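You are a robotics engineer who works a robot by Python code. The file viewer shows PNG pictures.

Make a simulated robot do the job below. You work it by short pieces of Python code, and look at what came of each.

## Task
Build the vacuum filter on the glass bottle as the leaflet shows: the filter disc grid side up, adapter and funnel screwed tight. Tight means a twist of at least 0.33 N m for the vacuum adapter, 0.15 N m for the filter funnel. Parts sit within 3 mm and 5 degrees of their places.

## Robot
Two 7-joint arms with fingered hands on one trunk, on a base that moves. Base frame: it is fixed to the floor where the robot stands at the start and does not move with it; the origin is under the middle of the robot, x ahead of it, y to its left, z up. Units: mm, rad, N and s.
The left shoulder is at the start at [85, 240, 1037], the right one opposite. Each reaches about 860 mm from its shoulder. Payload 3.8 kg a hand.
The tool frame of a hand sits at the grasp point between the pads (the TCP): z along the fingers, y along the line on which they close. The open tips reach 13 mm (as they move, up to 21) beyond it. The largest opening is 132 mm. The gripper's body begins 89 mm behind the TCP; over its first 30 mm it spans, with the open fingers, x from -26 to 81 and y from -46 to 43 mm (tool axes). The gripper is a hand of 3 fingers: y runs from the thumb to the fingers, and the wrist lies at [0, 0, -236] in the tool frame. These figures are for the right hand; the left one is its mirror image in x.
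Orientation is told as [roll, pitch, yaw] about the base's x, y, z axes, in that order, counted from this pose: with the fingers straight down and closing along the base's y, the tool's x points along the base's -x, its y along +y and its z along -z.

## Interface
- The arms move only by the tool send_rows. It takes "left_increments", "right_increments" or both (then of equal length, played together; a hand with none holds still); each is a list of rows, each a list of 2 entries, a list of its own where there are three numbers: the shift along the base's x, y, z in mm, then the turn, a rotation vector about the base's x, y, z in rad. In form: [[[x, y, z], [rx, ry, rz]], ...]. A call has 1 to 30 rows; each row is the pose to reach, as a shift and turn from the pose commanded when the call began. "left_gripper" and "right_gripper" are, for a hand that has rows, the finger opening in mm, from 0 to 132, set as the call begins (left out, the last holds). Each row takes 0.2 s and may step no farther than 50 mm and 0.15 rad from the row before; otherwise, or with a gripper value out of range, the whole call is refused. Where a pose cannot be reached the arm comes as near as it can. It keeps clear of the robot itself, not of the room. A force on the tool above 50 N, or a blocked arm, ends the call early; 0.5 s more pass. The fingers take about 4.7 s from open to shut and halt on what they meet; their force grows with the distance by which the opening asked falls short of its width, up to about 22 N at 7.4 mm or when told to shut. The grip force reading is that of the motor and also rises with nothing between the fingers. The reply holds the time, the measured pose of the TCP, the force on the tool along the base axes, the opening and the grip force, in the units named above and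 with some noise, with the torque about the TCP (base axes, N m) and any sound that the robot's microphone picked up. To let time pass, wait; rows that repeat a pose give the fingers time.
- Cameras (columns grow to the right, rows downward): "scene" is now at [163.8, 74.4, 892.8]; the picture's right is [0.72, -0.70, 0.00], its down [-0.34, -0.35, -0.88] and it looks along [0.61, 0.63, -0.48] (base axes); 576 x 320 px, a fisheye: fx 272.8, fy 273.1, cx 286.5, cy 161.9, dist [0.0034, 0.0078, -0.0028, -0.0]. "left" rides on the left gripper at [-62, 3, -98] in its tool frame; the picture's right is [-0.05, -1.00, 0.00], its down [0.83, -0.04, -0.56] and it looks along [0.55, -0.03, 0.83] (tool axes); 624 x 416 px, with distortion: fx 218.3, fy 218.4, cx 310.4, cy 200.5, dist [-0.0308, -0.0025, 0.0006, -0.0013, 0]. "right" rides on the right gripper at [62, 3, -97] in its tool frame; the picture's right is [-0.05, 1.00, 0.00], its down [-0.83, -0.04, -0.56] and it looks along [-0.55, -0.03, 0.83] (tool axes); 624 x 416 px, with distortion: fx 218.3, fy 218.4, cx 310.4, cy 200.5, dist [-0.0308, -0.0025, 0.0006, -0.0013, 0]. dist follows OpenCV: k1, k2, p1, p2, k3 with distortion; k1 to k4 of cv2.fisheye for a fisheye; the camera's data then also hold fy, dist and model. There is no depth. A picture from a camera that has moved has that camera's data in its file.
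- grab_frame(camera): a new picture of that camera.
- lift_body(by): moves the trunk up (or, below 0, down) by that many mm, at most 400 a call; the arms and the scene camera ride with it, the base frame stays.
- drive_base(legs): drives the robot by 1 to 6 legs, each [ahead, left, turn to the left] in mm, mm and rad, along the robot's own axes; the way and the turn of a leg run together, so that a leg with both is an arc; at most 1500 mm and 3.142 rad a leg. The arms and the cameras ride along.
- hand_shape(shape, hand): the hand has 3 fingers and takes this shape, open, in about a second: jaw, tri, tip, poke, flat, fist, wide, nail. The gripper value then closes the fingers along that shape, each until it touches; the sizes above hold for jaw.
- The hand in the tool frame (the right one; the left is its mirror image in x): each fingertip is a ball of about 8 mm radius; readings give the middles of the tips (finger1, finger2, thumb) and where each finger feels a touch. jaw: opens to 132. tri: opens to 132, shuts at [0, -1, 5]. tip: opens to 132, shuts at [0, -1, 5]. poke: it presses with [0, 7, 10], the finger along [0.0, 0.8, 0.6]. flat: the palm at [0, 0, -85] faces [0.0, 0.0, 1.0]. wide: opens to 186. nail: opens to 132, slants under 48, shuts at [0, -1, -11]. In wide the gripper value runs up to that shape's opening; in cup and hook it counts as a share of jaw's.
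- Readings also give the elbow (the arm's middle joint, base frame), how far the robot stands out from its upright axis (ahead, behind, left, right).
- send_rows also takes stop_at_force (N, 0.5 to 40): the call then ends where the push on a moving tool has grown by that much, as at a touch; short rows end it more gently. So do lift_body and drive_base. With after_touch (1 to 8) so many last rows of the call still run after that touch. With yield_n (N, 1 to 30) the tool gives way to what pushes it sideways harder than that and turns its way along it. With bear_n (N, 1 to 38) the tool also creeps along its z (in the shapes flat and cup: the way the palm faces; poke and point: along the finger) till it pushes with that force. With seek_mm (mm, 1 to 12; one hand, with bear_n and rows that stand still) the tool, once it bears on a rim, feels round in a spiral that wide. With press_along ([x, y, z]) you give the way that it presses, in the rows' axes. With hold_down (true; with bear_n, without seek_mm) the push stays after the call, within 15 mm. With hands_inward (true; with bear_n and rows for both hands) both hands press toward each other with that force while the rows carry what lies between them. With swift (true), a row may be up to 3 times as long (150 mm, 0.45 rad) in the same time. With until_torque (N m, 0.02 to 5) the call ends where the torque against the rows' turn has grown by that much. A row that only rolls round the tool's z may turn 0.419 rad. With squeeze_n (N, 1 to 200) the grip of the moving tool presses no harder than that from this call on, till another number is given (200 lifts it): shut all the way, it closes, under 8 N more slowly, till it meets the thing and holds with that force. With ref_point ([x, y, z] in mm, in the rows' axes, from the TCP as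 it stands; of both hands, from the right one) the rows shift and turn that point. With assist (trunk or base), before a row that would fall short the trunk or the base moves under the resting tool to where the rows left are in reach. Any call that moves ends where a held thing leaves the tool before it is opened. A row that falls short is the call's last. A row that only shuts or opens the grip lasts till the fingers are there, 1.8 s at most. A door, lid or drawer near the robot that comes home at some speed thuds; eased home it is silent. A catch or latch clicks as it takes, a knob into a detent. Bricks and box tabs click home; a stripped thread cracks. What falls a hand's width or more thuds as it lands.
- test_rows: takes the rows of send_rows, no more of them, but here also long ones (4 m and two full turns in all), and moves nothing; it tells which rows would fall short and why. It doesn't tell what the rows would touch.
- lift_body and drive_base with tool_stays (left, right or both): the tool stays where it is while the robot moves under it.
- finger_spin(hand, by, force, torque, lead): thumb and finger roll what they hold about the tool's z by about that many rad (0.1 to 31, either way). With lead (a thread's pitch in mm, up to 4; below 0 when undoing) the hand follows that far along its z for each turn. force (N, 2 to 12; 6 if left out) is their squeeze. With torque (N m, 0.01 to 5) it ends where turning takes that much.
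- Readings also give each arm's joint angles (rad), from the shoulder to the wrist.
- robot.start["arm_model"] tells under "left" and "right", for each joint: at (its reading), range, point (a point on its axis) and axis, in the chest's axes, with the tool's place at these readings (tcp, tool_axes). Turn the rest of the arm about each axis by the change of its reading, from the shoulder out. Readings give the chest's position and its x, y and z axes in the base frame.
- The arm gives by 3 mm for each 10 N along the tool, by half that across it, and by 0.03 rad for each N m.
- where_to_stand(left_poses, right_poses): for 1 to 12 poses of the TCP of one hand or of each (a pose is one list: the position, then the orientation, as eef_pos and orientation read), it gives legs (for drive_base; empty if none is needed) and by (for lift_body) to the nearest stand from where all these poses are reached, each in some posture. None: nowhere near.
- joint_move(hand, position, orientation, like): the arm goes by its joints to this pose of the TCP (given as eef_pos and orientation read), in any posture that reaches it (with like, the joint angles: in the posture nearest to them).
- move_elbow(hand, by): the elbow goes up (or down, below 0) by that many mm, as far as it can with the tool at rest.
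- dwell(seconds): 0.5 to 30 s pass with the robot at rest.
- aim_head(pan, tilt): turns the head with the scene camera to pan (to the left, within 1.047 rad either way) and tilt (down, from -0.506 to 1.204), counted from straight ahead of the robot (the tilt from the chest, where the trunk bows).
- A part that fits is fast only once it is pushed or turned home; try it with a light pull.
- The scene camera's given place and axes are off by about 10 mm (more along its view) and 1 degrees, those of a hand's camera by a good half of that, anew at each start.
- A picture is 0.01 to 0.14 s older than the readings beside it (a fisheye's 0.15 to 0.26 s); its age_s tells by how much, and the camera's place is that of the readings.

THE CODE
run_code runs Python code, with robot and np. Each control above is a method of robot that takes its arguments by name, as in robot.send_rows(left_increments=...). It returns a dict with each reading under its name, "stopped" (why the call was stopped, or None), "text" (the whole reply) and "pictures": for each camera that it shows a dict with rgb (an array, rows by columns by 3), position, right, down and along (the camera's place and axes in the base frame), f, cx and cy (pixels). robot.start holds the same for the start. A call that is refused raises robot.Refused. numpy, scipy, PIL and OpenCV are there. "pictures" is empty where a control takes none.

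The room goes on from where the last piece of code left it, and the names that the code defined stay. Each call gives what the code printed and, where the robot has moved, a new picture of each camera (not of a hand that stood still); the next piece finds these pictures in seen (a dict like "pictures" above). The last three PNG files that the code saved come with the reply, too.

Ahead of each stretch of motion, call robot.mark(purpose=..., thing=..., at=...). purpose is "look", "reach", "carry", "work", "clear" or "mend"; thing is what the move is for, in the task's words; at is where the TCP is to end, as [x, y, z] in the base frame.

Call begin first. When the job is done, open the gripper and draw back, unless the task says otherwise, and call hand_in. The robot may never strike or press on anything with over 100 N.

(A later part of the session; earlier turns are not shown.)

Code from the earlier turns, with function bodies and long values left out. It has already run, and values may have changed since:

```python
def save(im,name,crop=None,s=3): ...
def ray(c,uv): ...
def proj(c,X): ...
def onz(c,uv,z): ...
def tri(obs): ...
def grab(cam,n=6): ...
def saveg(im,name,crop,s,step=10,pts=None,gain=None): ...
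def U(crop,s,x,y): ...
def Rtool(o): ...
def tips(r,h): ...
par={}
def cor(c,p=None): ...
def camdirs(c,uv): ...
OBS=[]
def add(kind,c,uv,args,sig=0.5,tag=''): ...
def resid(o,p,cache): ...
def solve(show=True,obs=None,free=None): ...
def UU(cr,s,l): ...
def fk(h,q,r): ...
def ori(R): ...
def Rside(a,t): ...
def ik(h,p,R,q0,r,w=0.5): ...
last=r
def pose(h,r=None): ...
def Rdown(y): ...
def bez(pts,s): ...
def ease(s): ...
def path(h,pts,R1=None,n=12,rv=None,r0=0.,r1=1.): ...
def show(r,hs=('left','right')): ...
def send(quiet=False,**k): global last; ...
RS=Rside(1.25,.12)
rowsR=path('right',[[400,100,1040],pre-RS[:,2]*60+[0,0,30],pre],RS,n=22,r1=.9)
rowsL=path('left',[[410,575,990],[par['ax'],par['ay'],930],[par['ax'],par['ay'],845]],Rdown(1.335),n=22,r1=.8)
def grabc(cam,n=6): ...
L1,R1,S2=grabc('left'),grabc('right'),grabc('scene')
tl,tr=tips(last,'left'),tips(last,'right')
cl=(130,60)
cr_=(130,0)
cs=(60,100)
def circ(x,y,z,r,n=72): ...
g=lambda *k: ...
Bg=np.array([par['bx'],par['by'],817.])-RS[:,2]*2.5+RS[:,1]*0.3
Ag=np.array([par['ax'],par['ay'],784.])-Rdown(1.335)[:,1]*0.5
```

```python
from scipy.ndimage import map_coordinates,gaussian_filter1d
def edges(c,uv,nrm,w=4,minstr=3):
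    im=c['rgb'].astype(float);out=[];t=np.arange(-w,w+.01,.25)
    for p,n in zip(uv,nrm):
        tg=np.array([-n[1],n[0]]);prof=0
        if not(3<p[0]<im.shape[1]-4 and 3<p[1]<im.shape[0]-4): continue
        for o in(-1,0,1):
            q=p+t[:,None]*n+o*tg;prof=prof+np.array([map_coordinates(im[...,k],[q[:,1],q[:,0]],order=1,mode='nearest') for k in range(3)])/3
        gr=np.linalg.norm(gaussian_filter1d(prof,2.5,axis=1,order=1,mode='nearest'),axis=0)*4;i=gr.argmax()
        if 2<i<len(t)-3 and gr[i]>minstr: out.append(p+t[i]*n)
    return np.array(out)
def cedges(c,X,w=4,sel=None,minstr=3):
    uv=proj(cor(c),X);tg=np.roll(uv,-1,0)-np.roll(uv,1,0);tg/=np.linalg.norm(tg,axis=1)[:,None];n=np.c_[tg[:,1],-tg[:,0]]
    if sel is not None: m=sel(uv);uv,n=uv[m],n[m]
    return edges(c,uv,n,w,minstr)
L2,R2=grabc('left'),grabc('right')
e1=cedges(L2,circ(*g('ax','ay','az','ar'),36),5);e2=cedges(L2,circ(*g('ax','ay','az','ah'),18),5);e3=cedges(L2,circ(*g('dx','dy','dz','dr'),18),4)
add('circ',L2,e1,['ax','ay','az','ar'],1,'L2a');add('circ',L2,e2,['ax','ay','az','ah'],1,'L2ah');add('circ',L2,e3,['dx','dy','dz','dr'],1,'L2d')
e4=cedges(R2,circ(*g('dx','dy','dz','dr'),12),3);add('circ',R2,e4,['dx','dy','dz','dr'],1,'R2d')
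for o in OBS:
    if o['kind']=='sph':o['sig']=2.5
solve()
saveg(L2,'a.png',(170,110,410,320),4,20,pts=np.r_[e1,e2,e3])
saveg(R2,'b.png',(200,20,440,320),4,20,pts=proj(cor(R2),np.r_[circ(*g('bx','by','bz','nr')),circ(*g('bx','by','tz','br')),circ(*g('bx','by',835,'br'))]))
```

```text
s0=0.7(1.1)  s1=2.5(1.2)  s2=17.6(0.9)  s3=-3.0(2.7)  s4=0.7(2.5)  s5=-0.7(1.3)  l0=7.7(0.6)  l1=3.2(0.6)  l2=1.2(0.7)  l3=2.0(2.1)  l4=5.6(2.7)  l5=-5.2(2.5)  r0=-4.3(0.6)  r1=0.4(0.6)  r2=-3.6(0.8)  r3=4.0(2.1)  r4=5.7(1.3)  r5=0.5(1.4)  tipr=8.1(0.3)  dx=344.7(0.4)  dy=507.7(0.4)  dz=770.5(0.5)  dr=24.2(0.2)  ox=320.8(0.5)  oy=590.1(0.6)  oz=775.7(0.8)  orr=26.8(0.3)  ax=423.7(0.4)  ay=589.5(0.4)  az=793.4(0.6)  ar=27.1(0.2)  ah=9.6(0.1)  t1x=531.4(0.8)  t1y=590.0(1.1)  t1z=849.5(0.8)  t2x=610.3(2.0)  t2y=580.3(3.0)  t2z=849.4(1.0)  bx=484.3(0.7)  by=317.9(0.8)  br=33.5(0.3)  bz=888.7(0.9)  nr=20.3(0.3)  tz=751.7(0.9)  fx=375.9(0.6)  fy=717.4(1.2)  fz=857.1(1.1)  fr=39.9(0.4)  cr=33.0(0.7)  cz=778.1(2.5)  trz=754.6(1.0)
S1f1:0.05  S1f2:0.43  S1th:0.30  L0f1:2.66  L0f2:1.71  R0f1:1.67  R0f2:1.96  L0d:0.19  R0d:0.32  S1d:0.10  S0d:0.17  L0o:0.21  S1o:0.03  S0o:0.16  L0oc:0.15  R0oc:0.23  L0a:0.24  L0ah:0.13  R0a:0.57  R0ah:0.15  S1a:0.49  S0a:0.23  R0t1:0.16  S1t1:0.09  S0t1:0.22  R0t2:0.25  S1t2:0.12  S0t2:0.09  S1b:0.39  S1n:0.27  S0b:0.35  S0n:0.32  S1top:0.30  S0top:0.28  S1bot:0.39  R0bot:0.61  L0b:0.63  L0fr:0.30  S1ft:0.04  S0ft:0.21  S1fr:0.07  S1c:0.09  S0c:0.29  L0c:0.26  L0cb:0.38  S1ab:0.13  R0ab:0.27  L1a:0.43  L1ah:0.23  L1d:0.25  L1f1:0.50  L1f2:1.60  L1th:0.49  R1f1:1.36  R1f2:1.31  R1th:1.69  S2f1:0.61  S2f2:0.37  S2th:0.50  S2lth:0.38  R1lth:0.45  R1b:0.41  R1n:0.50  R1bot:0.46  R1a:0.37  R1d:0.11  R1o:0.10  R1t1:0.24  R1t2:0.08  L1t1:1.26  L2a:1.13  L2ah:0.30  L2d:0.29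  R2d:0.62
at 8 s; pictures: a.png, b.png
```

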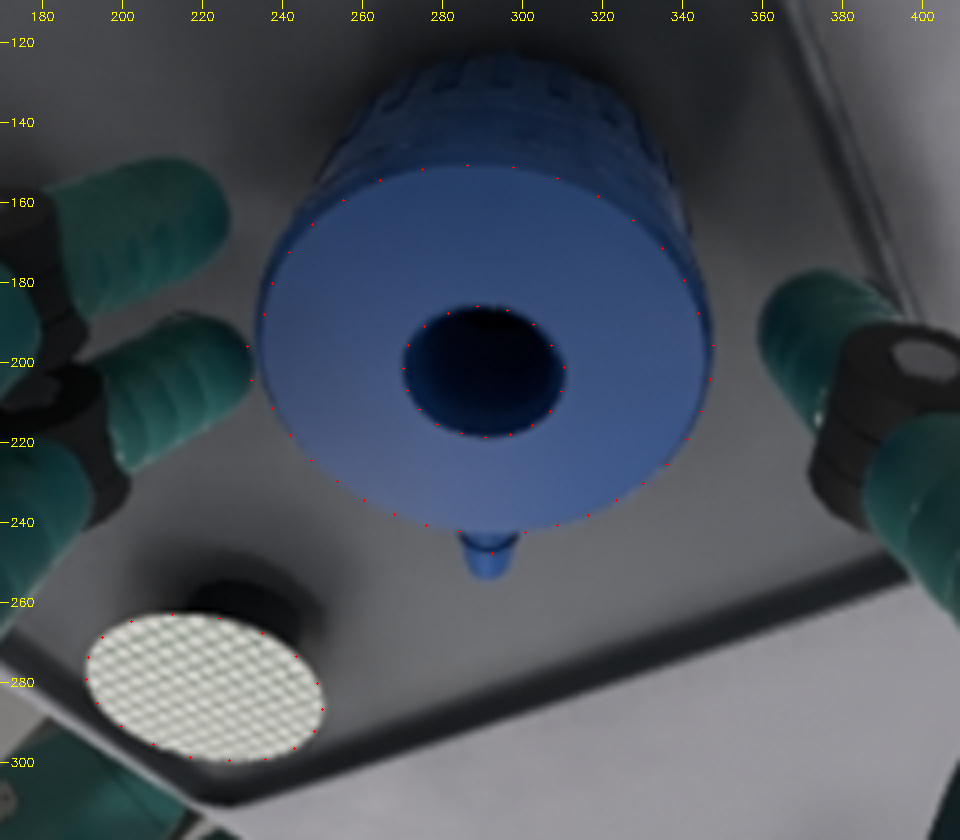

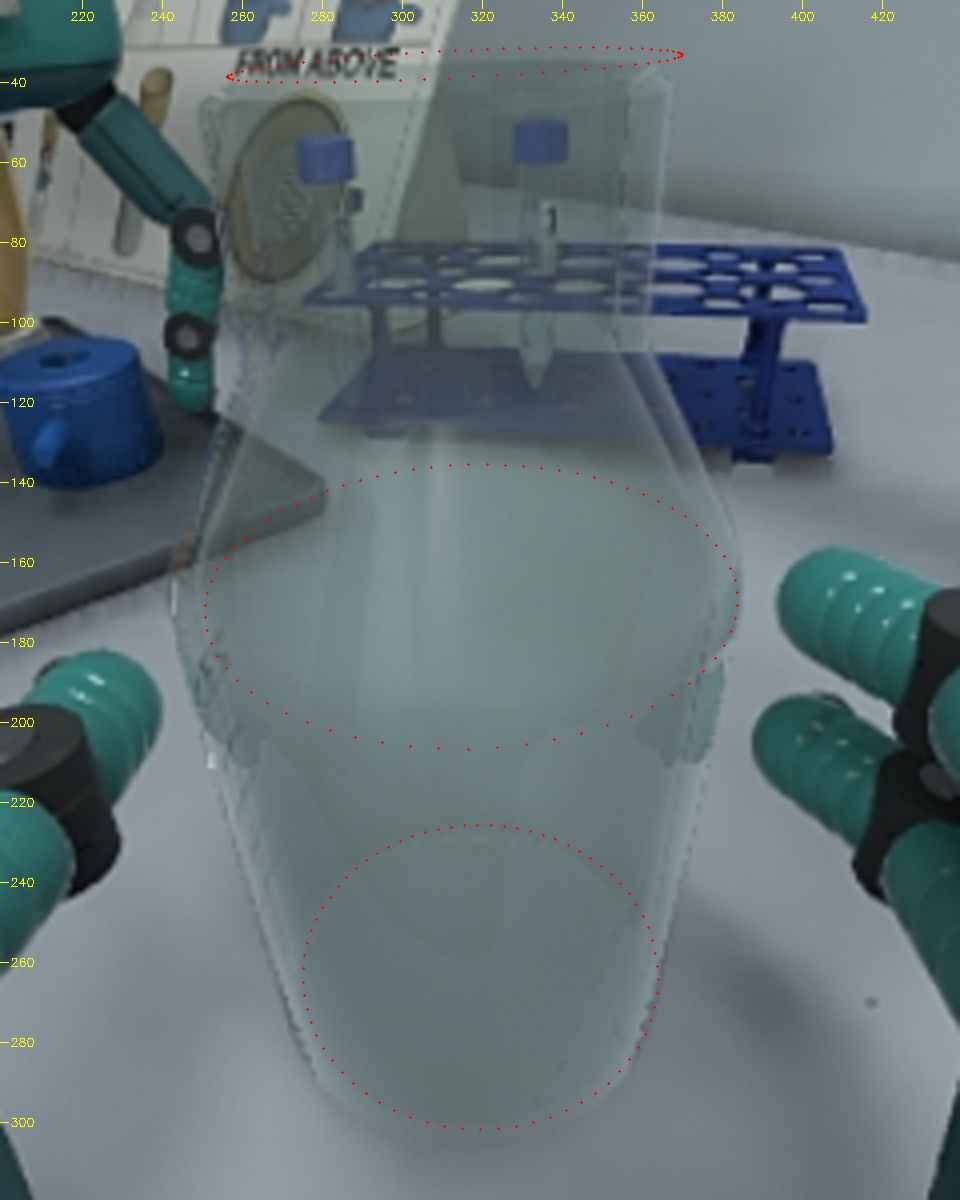

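```python
c2=(200,20)
add('cyl',R2,UU(c2,4,[(174,630),(228,840),(290,1030),(741,610),(700,800),(668,960)]),['bx','by','br'],1.5,'R2b')
add('cyl',R2,UU(c2,4,[(203,125),(671,100),(660,250),(654,330)]),['bx','by','nr'],1.5,'R2n')
add('pt',R2,U(c2,4,436,88),['bx','by','bz'],1.5,'R2top')
add('pt',R2,U(c2,4,326,158),['t1x','t1y','t1z'],.5,'R2t1');add('pt',R2,U(c2,4,541,142),['t2x','t2y','t2z'],.5,'R2t2')
solve()
p,R=pose('right');print('bottle in tool',R.T@(np.array(g('bx','by',817))-p))
p,R=pose('left');print('adapter in tool',R.T@(np.array(g('ax','ay','az'))-p))
```

```text
s0=1.4(1.0)  s1=2.5(1.1)  s2=17.8(0.9)  s3=-3.6(2.6)  s4=-0.6(2.4)  s5=-0.7(1.3)  l0=7.8(0.6)  l1=3.3(0.6)  l2=1.7(0.7)  l3=2.0(2.1)  l4=5.0(2.7)  l5=-3.5(2.4)  r0=-4.0(0.5)  r1=0.0(0.6)  r2=-3.4(0.7)  r3=3.0(2.0)  r4=5.0(1.1)  r5=-0.2(1.4)  tipr=8.1(0.3)  dx=344.6(0.4)  dy=507.7(0.4)  dz=770.3(0.5)  dr=24.2(0.2)  ox=320.8(0.5)  oy=590.0(0.6)  oz=775.4(0.8)  orr=26.8(0.3)  ax=423.6(0.4)  ay=589.2(0.4)  az=793.1(0.6)  ar=27.1(0.2)  ah=9.6(0.1)  t1x=530.6(0.7)  t1y=589.5(1.1)  t1z=849.1(0.7)  t2x=609.5(1.7)  t2y=579.6(2.8)  t2z=849.0(0.9)  bx=483.3(0.7)  by=316.6(0.8)  br=33.6(0.3)  bz=887.6(0.7)  nr=20.5(0.3)  tz=753.1(0.8)  fx=375.9(0.6)  fy=717.4(1.2)  fz=856.5(1.1)  fr=40.0(0.4)  cr=33.1(0.7)  cz=777.6(2.5)  trz=754.3(1.0)
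S1f1:0.06  S1f2:0.45  S1th:0.26  L0f1:2.47  L0f2:1.58  R0f1:1.47  R0f2:1.90  L0d:0.18  R0d:0.29  S1d:0.12  S0d:0.13  L0o:0.21  S1o:0.03  S0o:0.14  L0oc:0.16  R0oc:0.25  L0a:0.24  L0ah:0.14  R0a:0.56  R0ah:0.12  S1a:0.51  S0a:0.24  R0t1:0.17  S1t1:0.18  S0t1:0.12  R0t2:0.29  S1t2:0.16  S0t2:0.07  S1b:0.50  S1n:0.49  S0b:0.50  S0n:0.48  S1top:0.70  S0top:0.03  S1bot:0.66  R0bot:0.45  L0b:0.30  L0fr:0.31  S1ft:0.05  S0ft:0.20  S1fr:0.06  S1c:0.04  S0c:0.36  L0c:0.28  L0cb:0.35  S1ab:0.16  R0ab:0.30  L1a:0.44  L1ah:0.25  L1d:0.25  L1f1:0.55  L1f2:1.58  L1th:0.33  R1f1:1.56  R1f2:1.70  R1th:2.03  S2f1:0.73  S2f2:0.47  S2th:0.30  S2lth:0.45  R1lth:0.50  R1b:0.89  R1n:0.86  R1bot:0.72  R1a:0.40  R1d:0.13  R1o:0.10  R1t1:0.10  R1t2:0.03  L1t1:1.77  L2a:1.13  L2ah:0.31  L2d:0.30  R2d:0.54  R2b:2.77  R2n:1.38  R2top:1.23  R2t1:0.52  R2t2:0.17
bottle in tool [-0.629  0.212  3.106]
adapter in tool [  0.619  -0.333 -10.176]
at 8 s; pictures: none, as the robot has not moved
```

```python
Z=[[0,0,0],[0,0,0]]
send(left_increments=[Z],right_increments=[Z],left_gripper=0,right_gripper=0)
```

```text
t 9.7 stopped None
left eef_pos=[423.4, 590.0, 782.5] orientation=[0.001, -0.002, 1.335] wrist_force=[-0.2, -0.1, -0.1] torque=[-0.01, 0.02, 0.01] finger_gap=46.4 grip_force=21.7 fingertips=[[-12.0, 31.5, 4.7], [12.0, 31.1, 5.4], [-0.6, -31.8, 4.0]] joint angles=[0.642, 1.93, -0.552, 1.513, -1.197, 1.18, -0.297]
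right eef_pos=[482.2, 313.9, 817.5] orientation=[0.031, 1.448, -1.858] wrist_force=[-0.2, 0.4, 0.1] torque=[0.0, -0.03, 0.02] finger_gap=62.3 grip_force=22.2 fingertips=[[12.1, 38.6, 4.7], [-11.8, 38.3, 4.6], [0.3, -41.9, 4.1]] joint angles=[1.229, 0.096, -0.867, 1.47, 0.654, -0.368, 1.504]
  > left_mean force: [0.04, 0.08, 0.15]
  > left_touch: [[-9.4, 25.6, 4.8], [9.6, 26.2, 5.0], [-1.1, -26.2, 3.5]]
  > right_mean force: [-0.07, 0.29, 0.14]
  > right_touch: [[10.8, 31.9, 4.3], [-12.5, 32.3, 3.3], [-0.1, -36.2, 5.5]]
  > left joints allow a turn about the tool's z of: [2.618, -3.316]
  > right joints allow a turn about the tool's z of: [1.571, -6.283]
at 10 s; pictures: scene, right, left
```

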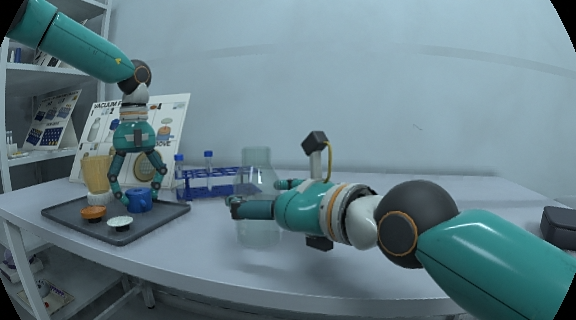

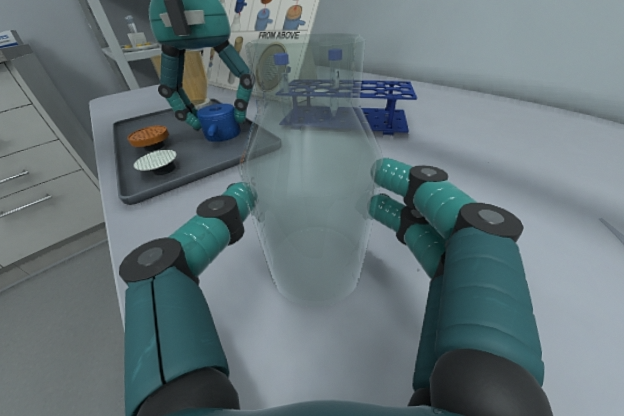

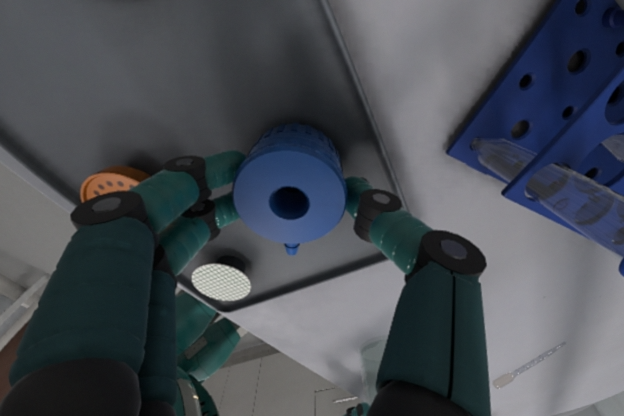

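```python
BX=np.array([481.5,317.2])
q,e=ik('left',np.r_[BX,932],Rdown(3.7),np.array(last['left_joint angles'])+[0,0,0,0,0,0,3],last);print(q,e)
rows=path('left',[[423,590,900],[423,590,960],[BX[0],BX[1]+30,975],np.r_[BX,932]],rv=[0,0,3.65-1.335],n=26,r0=.12,r1=.98)
print(np.abs(np.diff(np.array(rows),axis=0)).max(0))
t=robot.test_rows(left_increments=rows);print(t['text'])
if 'every row' in t['text']:
    robot.mark(purpose='carry',thing='vacuum adapter',at=[*BX,932])
    send(left_increments=rows)
    L3,R3,S3=grabc('left'),grabc('right'),grabc('scene')
    saveg(L3,'a.png',(170,60,410,300),4,20);saveg(R3,'b.png',(200,0,440,180),4,20);saveg(S3,'c.png',(200,80,320,200),8,10)
```

```text
[ 1.569  1.457 -0.623  1.866 -1.422  1.904  2.962] 0.002180671584412527
[[ 4.807 21.449 13.869]
 [ 0.     0.     0.129]]
every row is in reach
left fingertips at the last pose, as now bent (base frame): [[488.0, 283.0, 928.0], [508.0, 296.0, 928.0], [467.0, 345.0, 929.0]]
t 15.4 stopped None
left eef_pos=[481.7, 316.6, 933.2] orientation=[-0.004, 0.001, -2.633] wrist_force=[-0.3, -0.1, -0.5] torque=[0.01, 0.0, -0.03] finger_gap=46.4 grip_force=22.0 fingertips=[[-11.7, 31.1, 4.9], [12.0, 31.1, 5.4], [-0.6, -31.8, 4.0]] joint angles=[-0.054, 2.447, 0.515, 1.744, -0.874, 1.26, 2.595]
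  > left_touch: [[-10.4, 25.6, 5.3], [10.1, 26.4, 5.4], [-0.2, -26.4, 4.2]]
  > right_touch: [[11.3, 32.4, 3.7], [-12.4, 33.4, 5.1], [0.7, -36.2, 4.8]]
  > left joints allow a turn about the tool's z of: [5.76, -0.524]
at 15 s; pictures: scene, left, a.png, b.png, c.png
```

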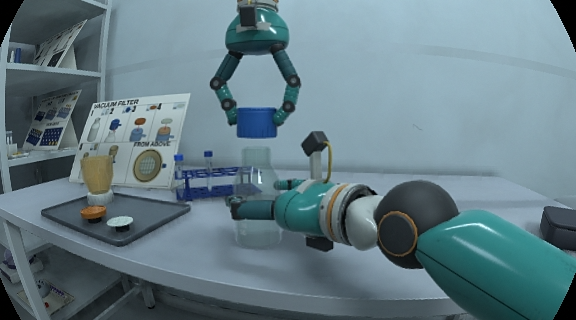

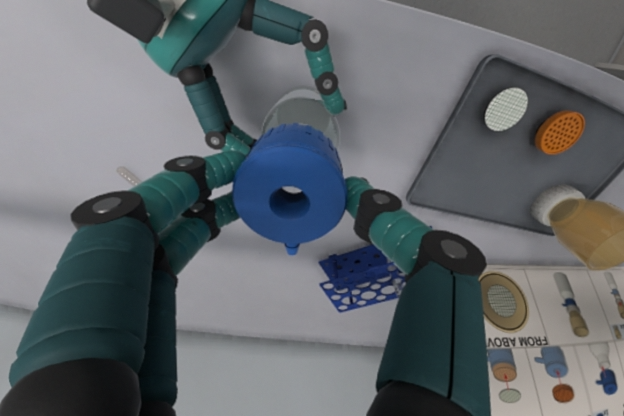

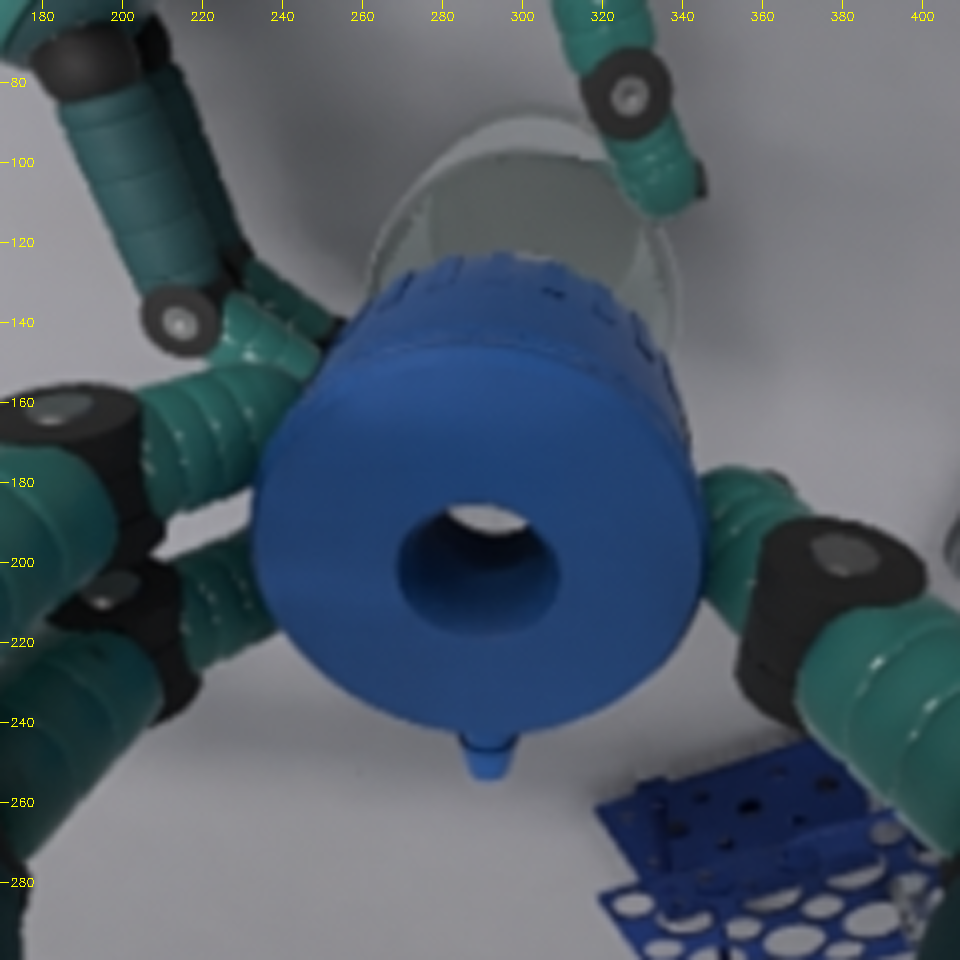

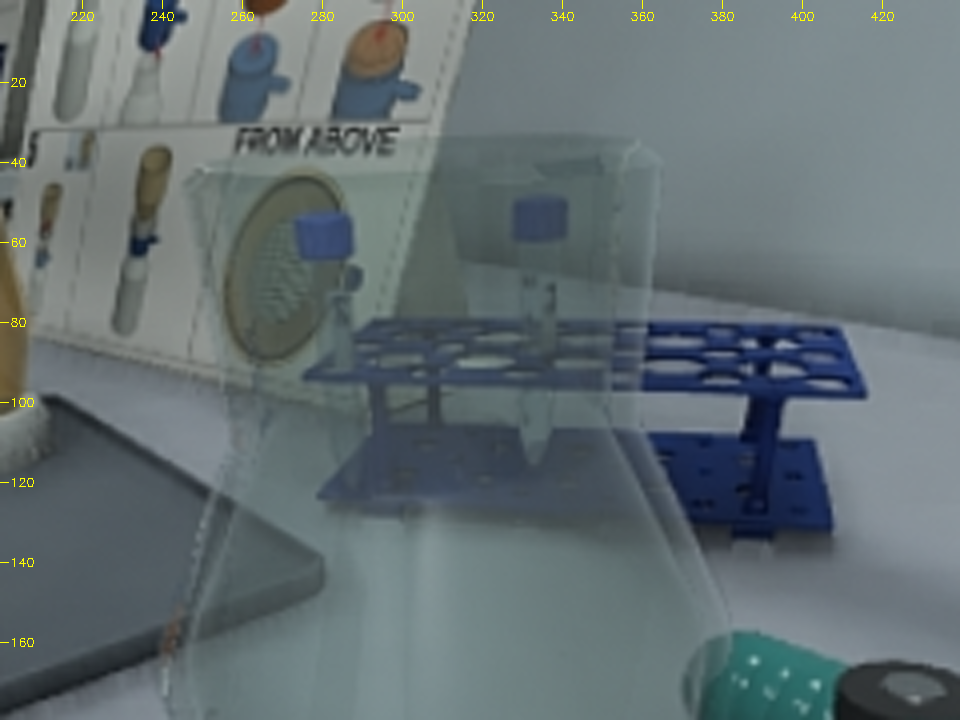

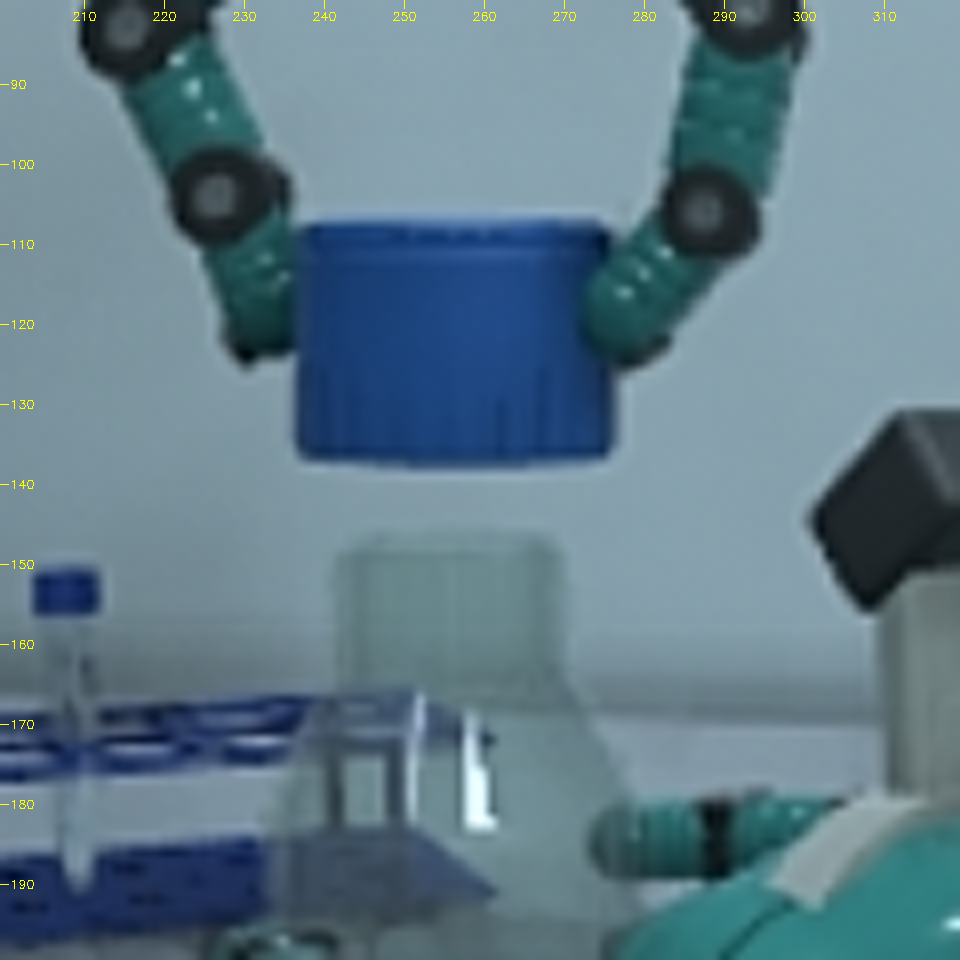

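```python
e1=cedges(L3,circ(*g('dx','dy','dz','dr'),18),5);add('circ',L3,e1,['dx','dy','dz','dr'],1,'L3d')
tr=tips(last,'right')
par.update(b2x=481.5,b2y=317.2,hx=481.7,hy=316.6,hz=943)
add('pt',L3,U((170,60),4,663,182),tr[2],1,'L3rth')
add('cyl',S3,UU((200,80),8,[(334,580),(337,660),(566,580),(566,660)]),['b2x','b2y','nr'],.5,'S3n')
add('cyl',R3,UU((200,0),4,[(187,190),(215,350),(663,170),(654,300),(646,410)]),['b2x','b2y','nr'],1.5,'R3n')
add('cyl',L3,UU((170,60),4,[(372,250),(400,195),(682,290)]),['b2x','b2y','br'],1,'L3b')
add('circ',L3,UU((170,60),4,[(460,140),(495,122),(535,115),(575,123)]),['b2x','b2y','tz','br'],1,'L3bot')
add('cyl',S3,UU((200,80),8,[(296,400),(617,400)]),['hx','hy','ar'],.5,'S3a')
add('circ',L3,UU((170,60),4,[(398,570),(480,503),(561,572),(485,635)]),['hx','hy','hz','ah'],.7,'L3ah')
add('circ',L3,UU((170,60),4,[(275,630),(350,700),(440,731),(560,724),(650,670),(695,605)]),['hx','hy',lambda p:p['hz']-1,'ar'],1,'L3a')
solve()
saveg(dict(rgb=np.ascontiguousarray(L3['rgb'][::-1,::-1])),'a.png',(0,0,160,160),7,0)
saveg(L3,'b.png',(470,70,624,280),5,20,pts=proj(cor(L3),np.r_[circ(*g('ox','oy','oz','orr')),circ(*g('dx','dy','dz','dr')),circ(*g('fx','fy','fz','fr')),circ(*g('fx','fy','trz','cr'))]))
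```

```text
s0=1.0(1.0)  s1=2.1(1.1)  s2=17.9(0.8)  s3=-4.8(2.6)  s4=-0.3(2.3)  s5=-0.9(1.3)  l0=7.7(0.5)  l1=2.2(0.5)  l2=1.9(0.6)  l3=1.7(2.0)  l4=5.0(2.0)  l5=-8.0(1.3)  r0=-3.5(0.5)  r1=-0.5(0.6)  r2=-3.0(0.7)  r3=1.8(2.0)  r4=5.0(1.1)  r5=0.1(1.3)  tipr=8.4(0.3)  dx=345.0(0.3)  dy=508.4(0.3)  dz=770.0(0.5)  dr=24.2(0.2)  ox=321.0(0.4)  oy=590.7(0.5)  oz=775.0(0.8)  orr=26.8(0.3)  ax=423.6(0.3)  ay=590.1(0.3)  az=792.5(0.6)  ar=27.0(0.1)  ah=9.6(0.1)  t1x=531.1(0.7)  t1y=590.6(1.0)  t1z=848.5(0.7)  t2x=610.6(1.7)  t2y=581.1(2.8)  t2z=848.4(0.9)  bx=484.1(0.6)  by=317.7(0.7)  br=33.6(0.3)  bz=887.5(0.7)  nr=20.8(0.2)  tz=752.4(0.8)  fx=375.8(0.6)  fy=718.0(1.2)  fz=856.3(1.1)  fr=40.0(0.4)  cr=33.0(0.7)  cz=777.4(2.4)  trz=753.9(1.0)  b2x=483.7(0.6)  b2y=319.2(0.6)  hx=481.6(0.7)  hy=316.0(0.5)  hz=943.8(1.1)
S1f1:0.09  S1f2:0.42  S1th:0.20  L0f1:2.81  L0f2:1.73  R0f1:1.17  R0f2:1.66  L0d:0.19  R0d:0.30  S1d:0.09  S0d:0.19  L0o:0.22  S1o:0.08  S0o:0.20  L0oc:0.15  R0oc:0.27  L0a:0.23  L0ah:0.18  R0a:0.56  R0ah:0.05  S1a:0.57  S0a:0.23  R0t1:0.19  S1t1:0.17  S0t1:0.13  R0t2:0.27  S1t2:0.16  S0t2:0.09  S1b:0.48  S1n:0.63  S0b:0.48  S0n:0.60  S1top:0.67  S0top:0.00  S1bot:0.65  R0bot:0.57  L0b:0.33  L0fr:0.29  S1ft:0.01  S0ft:0.24  S1fr:0.06  S1c:0.07  S0c:0.27  L0c:0.26  L0cb:0.39  S1ab:0.16  R0ab:0.36  L1a:0.41  L1ah:0.22  L1d:0.28  L1f1:1.03  L1f2:2.30  L1th:1.46  R1f1:2.16  R1f2:2.33  R1th:2.57  S2f1:0.60  S2f2:0.33  S2th:0.48  S2lth:0.50  R1lth:0.63  R1b:0.94  R1n:0.70  R1bot:0.67  R1a:0.38  R1d:0.21  R1o:0.07  R1t1:0.10  R1t2:0.05  L1t1:1.11  L2a:1.14  L2ah:0.31  L2d:0.28  R2d:0.51  R2b:3.00  R2n:1.21  R2top:1.16  R2t1:0.42  R2t2:0.13  L3d:0.28  L3rth:1.53  S3n:0.37  R3n:2.25  L3b:1.08  L3bot:1.51  S3a:0.64  L3ah:0.52  L3a:0.58
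at 15 s; pictures: a.png, b.png
```

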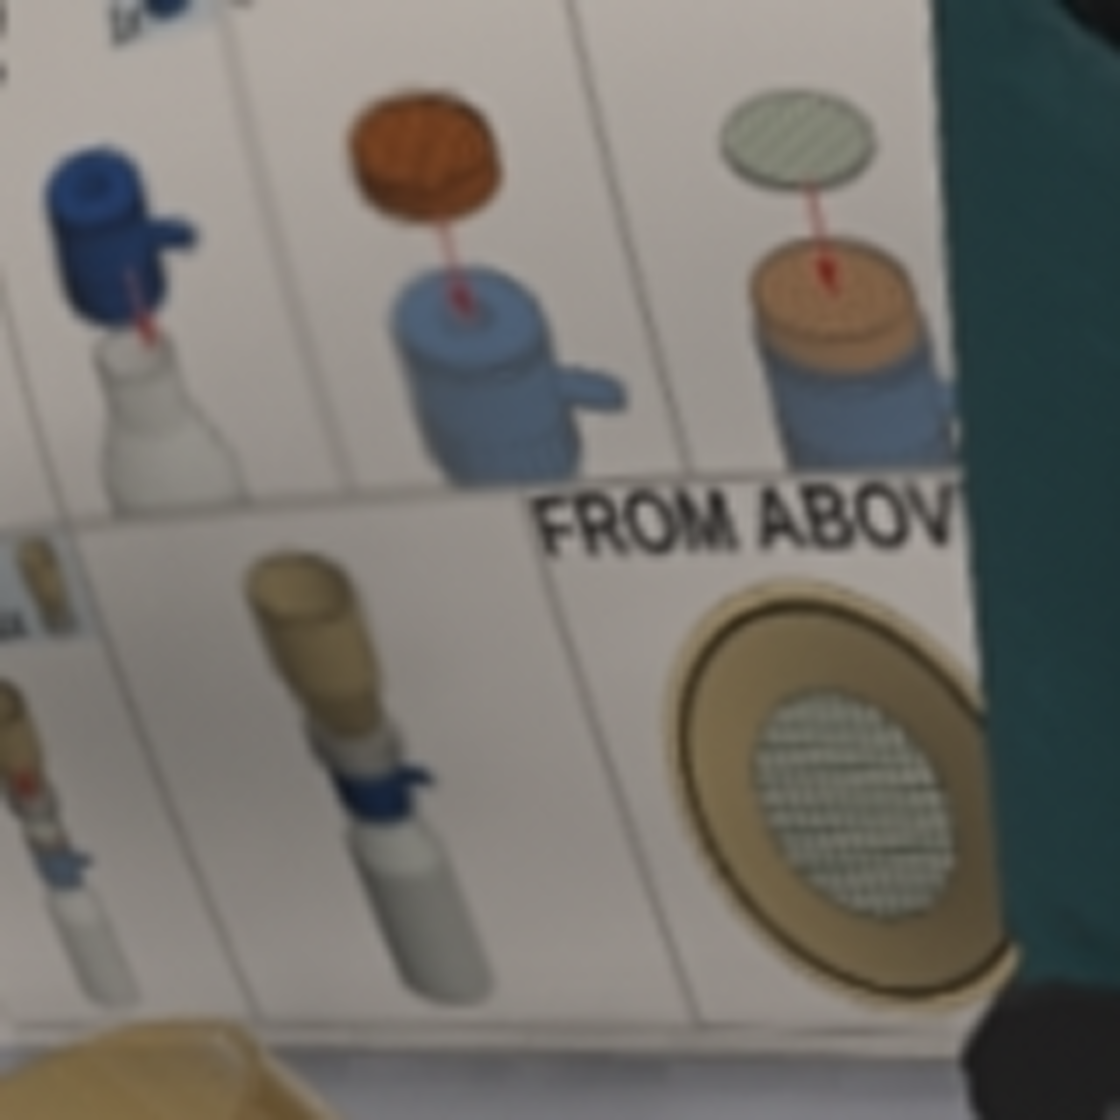

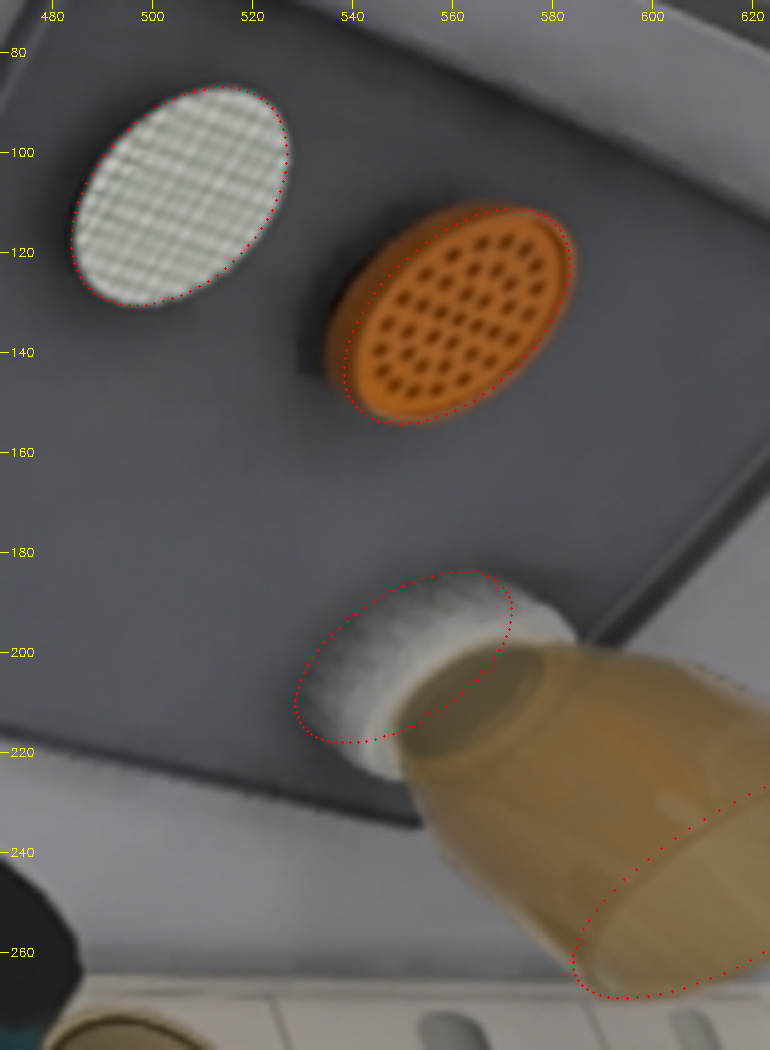

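```python
saveg(L3,'a.png',(245,75,355,165),10,10,pts=proj(cor(L3),np.r_[circ(*g('b2x','b2y','tz',35)),circ(*g('b2x','b2y',835,35)),tr]),gain=True)
print(tr)
for o in OBS[-8:]: print(o['tag'],resid(o,par,{}))
```

```text
[[520.721 307.471 829.099]
 [519.578 304.663 805.39 ]
 [443.736 330.914 817.116]]
L3rth [-2.068 -1.585 -0.46 ]
S3n [-0.39  -0.535 -0.18  -0.256]
R3n [3.229 3.615 0.134 0.666 1.141]
L3b [0.121 1.779 0.555]
L3bot [-1.024 -1.793 -1.73  -1.349]
S3a [0.056 0.906]
L3ah [-0.601 -0.045  0.674 -0.528]
L3a [ 0.697  0.859  0.494  0.168 -0.677 -0.253]
at 15 s; pictures: a.png
```

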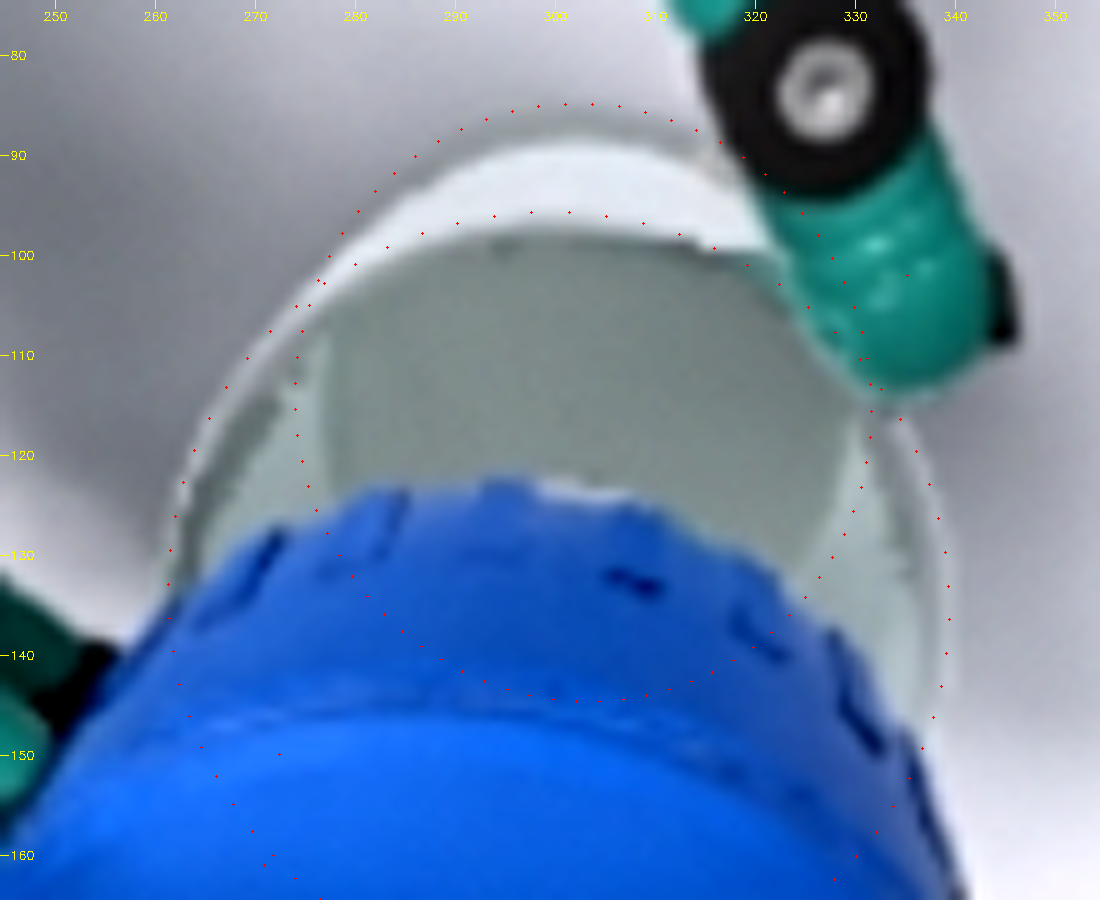

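```python
robot.mark(purpose='carry',thing='vacuum adapter',at=[483,319,905])
rows=[[[1.1,2.6,-5],[0,0,0]],[[1.1,2.6,-10],[0,0,0]]]+[[[1.1,2.6,-13-2.*i],[0,0,0]] for i in range(12)]
send(left_increments=rows,stop_at_force=4)
def views(z0=80):
    global Lc,Rc,Sc
    Lc,Rc,Sc=grabc('left',4),grabc('right',4),grabc('scene',6)
    saveg(Rc,'b.png',(170,0,470,180),3,20);saveg(Sc,'c.png',(200,z0,320,z0+120),7,10)
views()
```

```text
t 18.2 stopped stopped in row 12 (left hand): the force on the tool changed by as much as was asked; the commanded pose now lies on the row's line, as far along as the tool got
left eef_pos=[483.0, 319.6, 907.7] orientation=[-0.002, 0.001, -2.633] wrist_force=[-1.7, 0.4, 0.8] torque=[-0.09, -0.03, 0.01] finger_gap=46.4 grip_force=22.5 fingertips=[[-11.7, 31.1, 4.9], [12.0, 31.1, 5.4], [-0.6, -31.8, 4.0]] joint angles=[-0.105, 2.452, 0.499, 1.759, -0.89, 1.187, 2.592]
  > left_touch: [[-10.4, 26.3, 4.9], [10.1, 26.5, 5.5], [-1.2, -25.9, 3.4]]
  > right_touch: [[10.8, 33.8, 4.3], [-11.8, 32.8, 5.8], [-0.3, -36.0, 4.1]]
  > left joints allow a turn about the tool's z of: [5.76, -0.524]
  > stopped in row 12 (left hand): the force on the tool changed by as much as was asked; the commanded pose now lies on the row's line, as far along as the tool got
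at 18 s; pictures: scene, left, b.png, c.png
```

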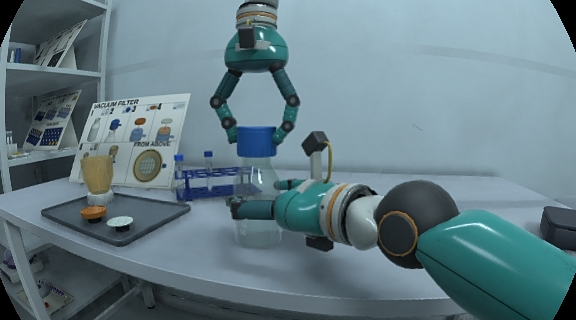

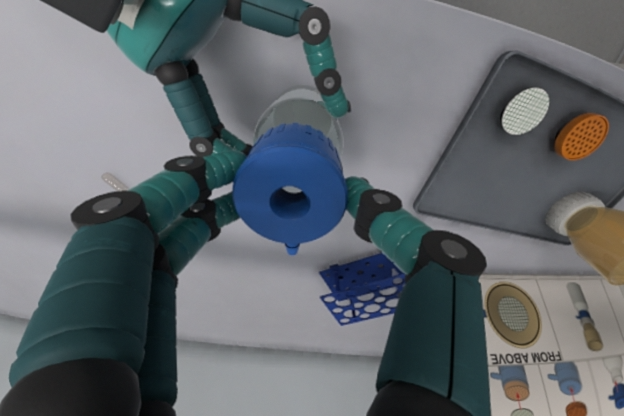

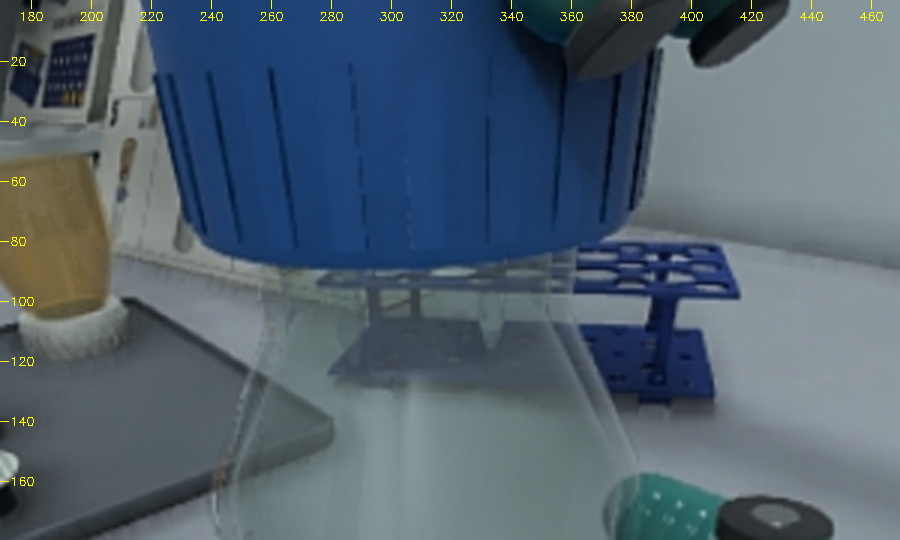

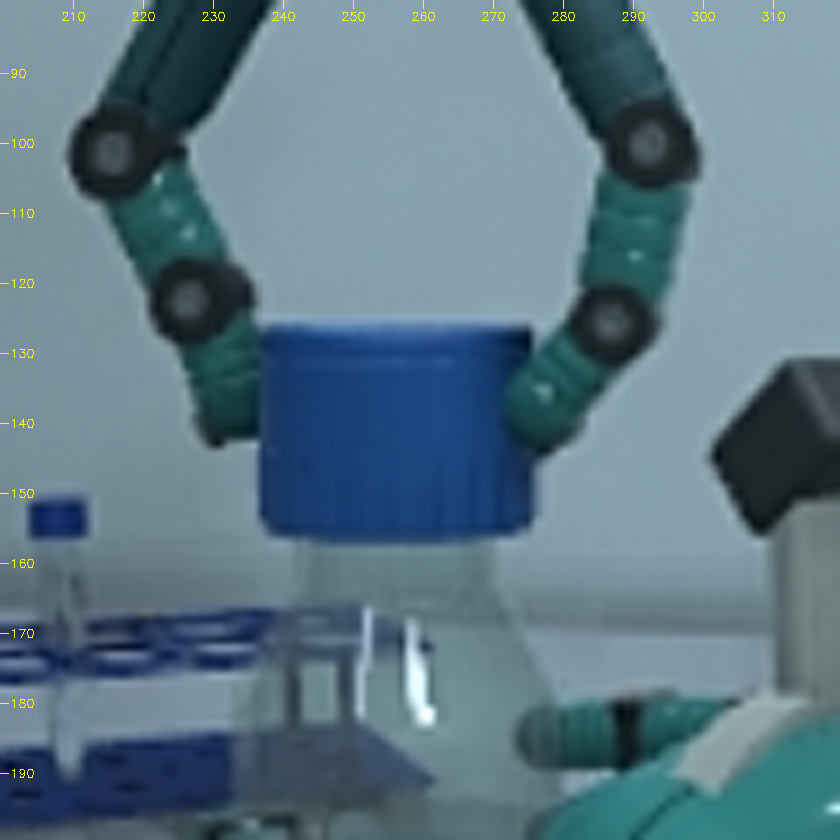

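```python
robot.mark(purpose='work',thing='vacuum adapter',at=[483,319,903])
rows=[[[-0.4,0,0],[0,0,-0.18*i]] for i in range(1,16)]
send(left_increments=rows,bear_n=5,until_torque=0.2)
views()
```

```text
t 21.7 stopped None
left eef_pos=[484.7, 319.3, 904.4] orientation=[-0.002, 0.001, 0.946] wrist_force=[-0.6, -1.5, 2.5] torque=[0.03, 0.07, 0.04] finger_gap=46.4 grip_force=21.9 fingertips=[[-11.7, 31.1, 4.9], [12.0, 31.1, 5.4], [-0.6, -31.8, 4.0]] joint angles=[-0.295, 2.34, 0.784, 1.752, -1.038, 1.302, -0.023]
  > left_touch: [[-9.9, 25.8, 5.2], [9.8, 26.1, 5.6], [-1.0, -25.8, 3.9]]
  > right_touch: [[11.2, 32.1, 5.4], [-12.2, 32.6, 4.5], [0.0, -36.2, 4.4]]
  > left joints allow a turn about the tool's z of: [2.967, -3.142]
at 22 s; pictures: scene, left, b.png, c.png
```

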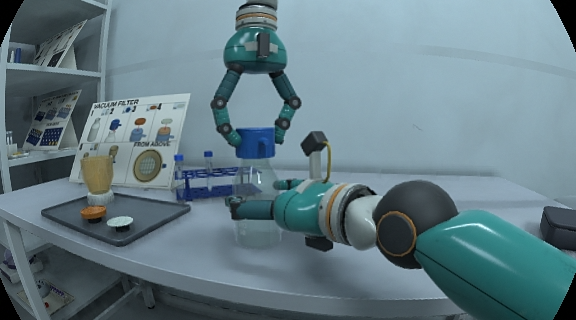

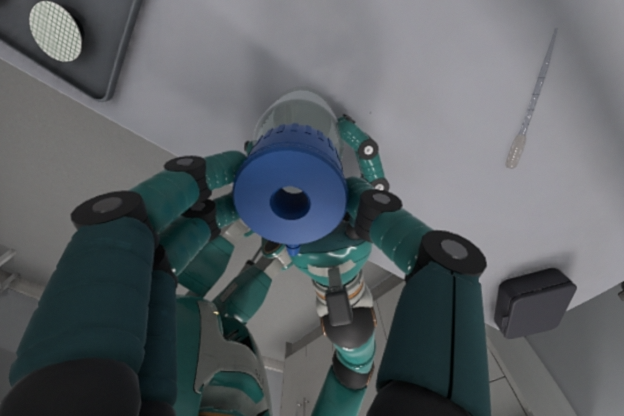

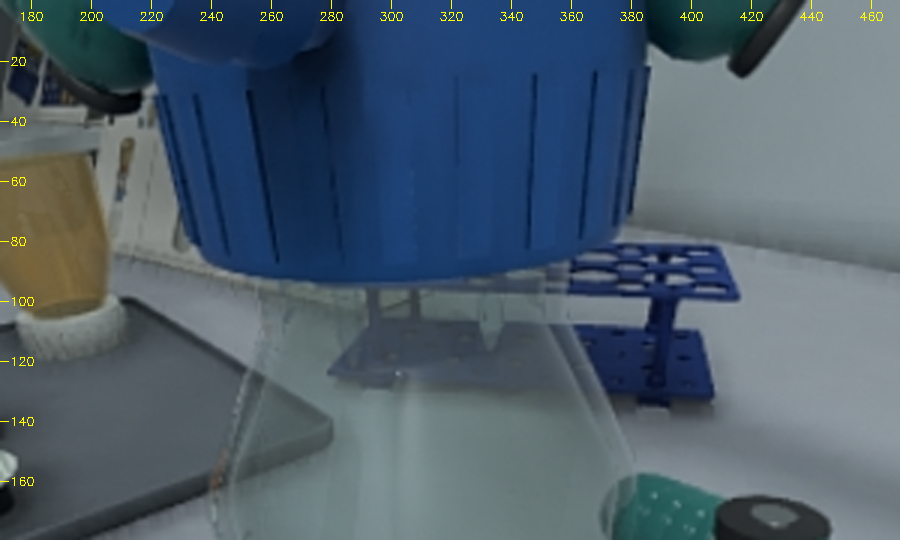

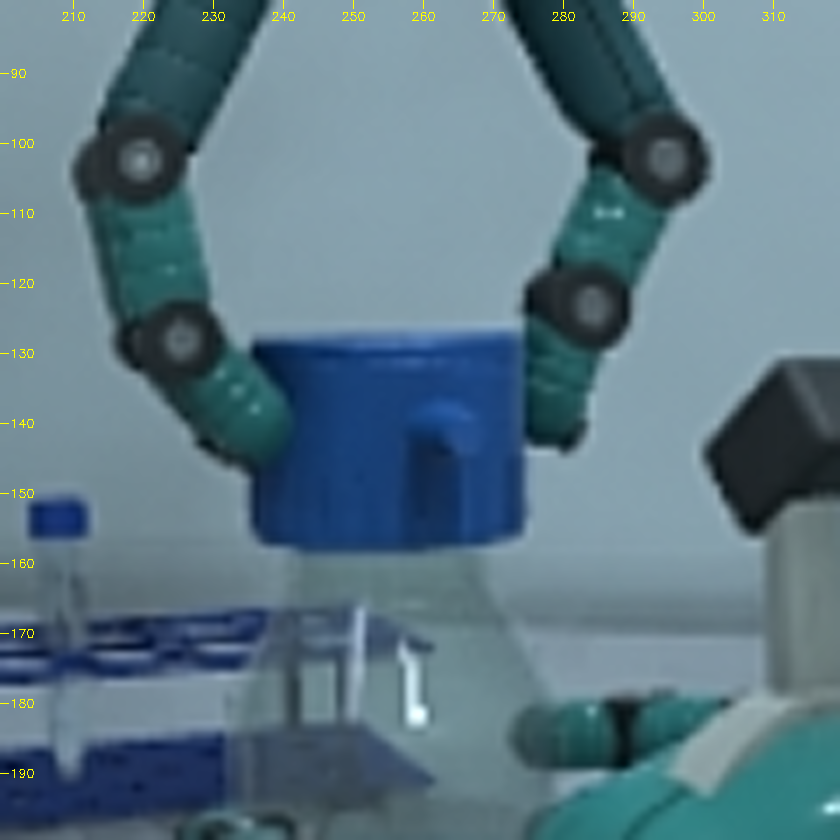

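```python
rows=[[[0,0,0],[0,0,-0.165*i]] for i in range(1,19)]
send(left_increments=rows,bear_n=4,until_torque=0.2)
views()
```

```text
t 25.8 stopped None
left eef_pos=[482.3, 318.5, 903.3] orientation=[0.002, 0.003, -2.023] wrist_force=[-1.3, 0.4, 1.9] torque=[-0.04, 0.01, 0.07] finger_gap=46.6 grip_force=22.0 fingertips=[[-11.7, 31.1, 4.9], [12.0, 31.1, 5.4], [-0.6, -31.8, 4.0]] joint angles=[-0.431, 2.299, 0.962, 1.751, -1.114, 1.36, -2.955]
  > left_touch: [[-10.7, 26.3, 4.7], [10.7, 25.9, 4.8], [-1.4, -25.9, 4.3]]
  > right_touch: [[11.7, 31.4, 5.3], [-12.2, 33.5, 3.5], [0.5, -35.8, 5.1]]
  > left joints allow a turn about the tool's z of: [0.0, -6.109]
at 26 s; pictures: scene, left, b.png, c.png
```

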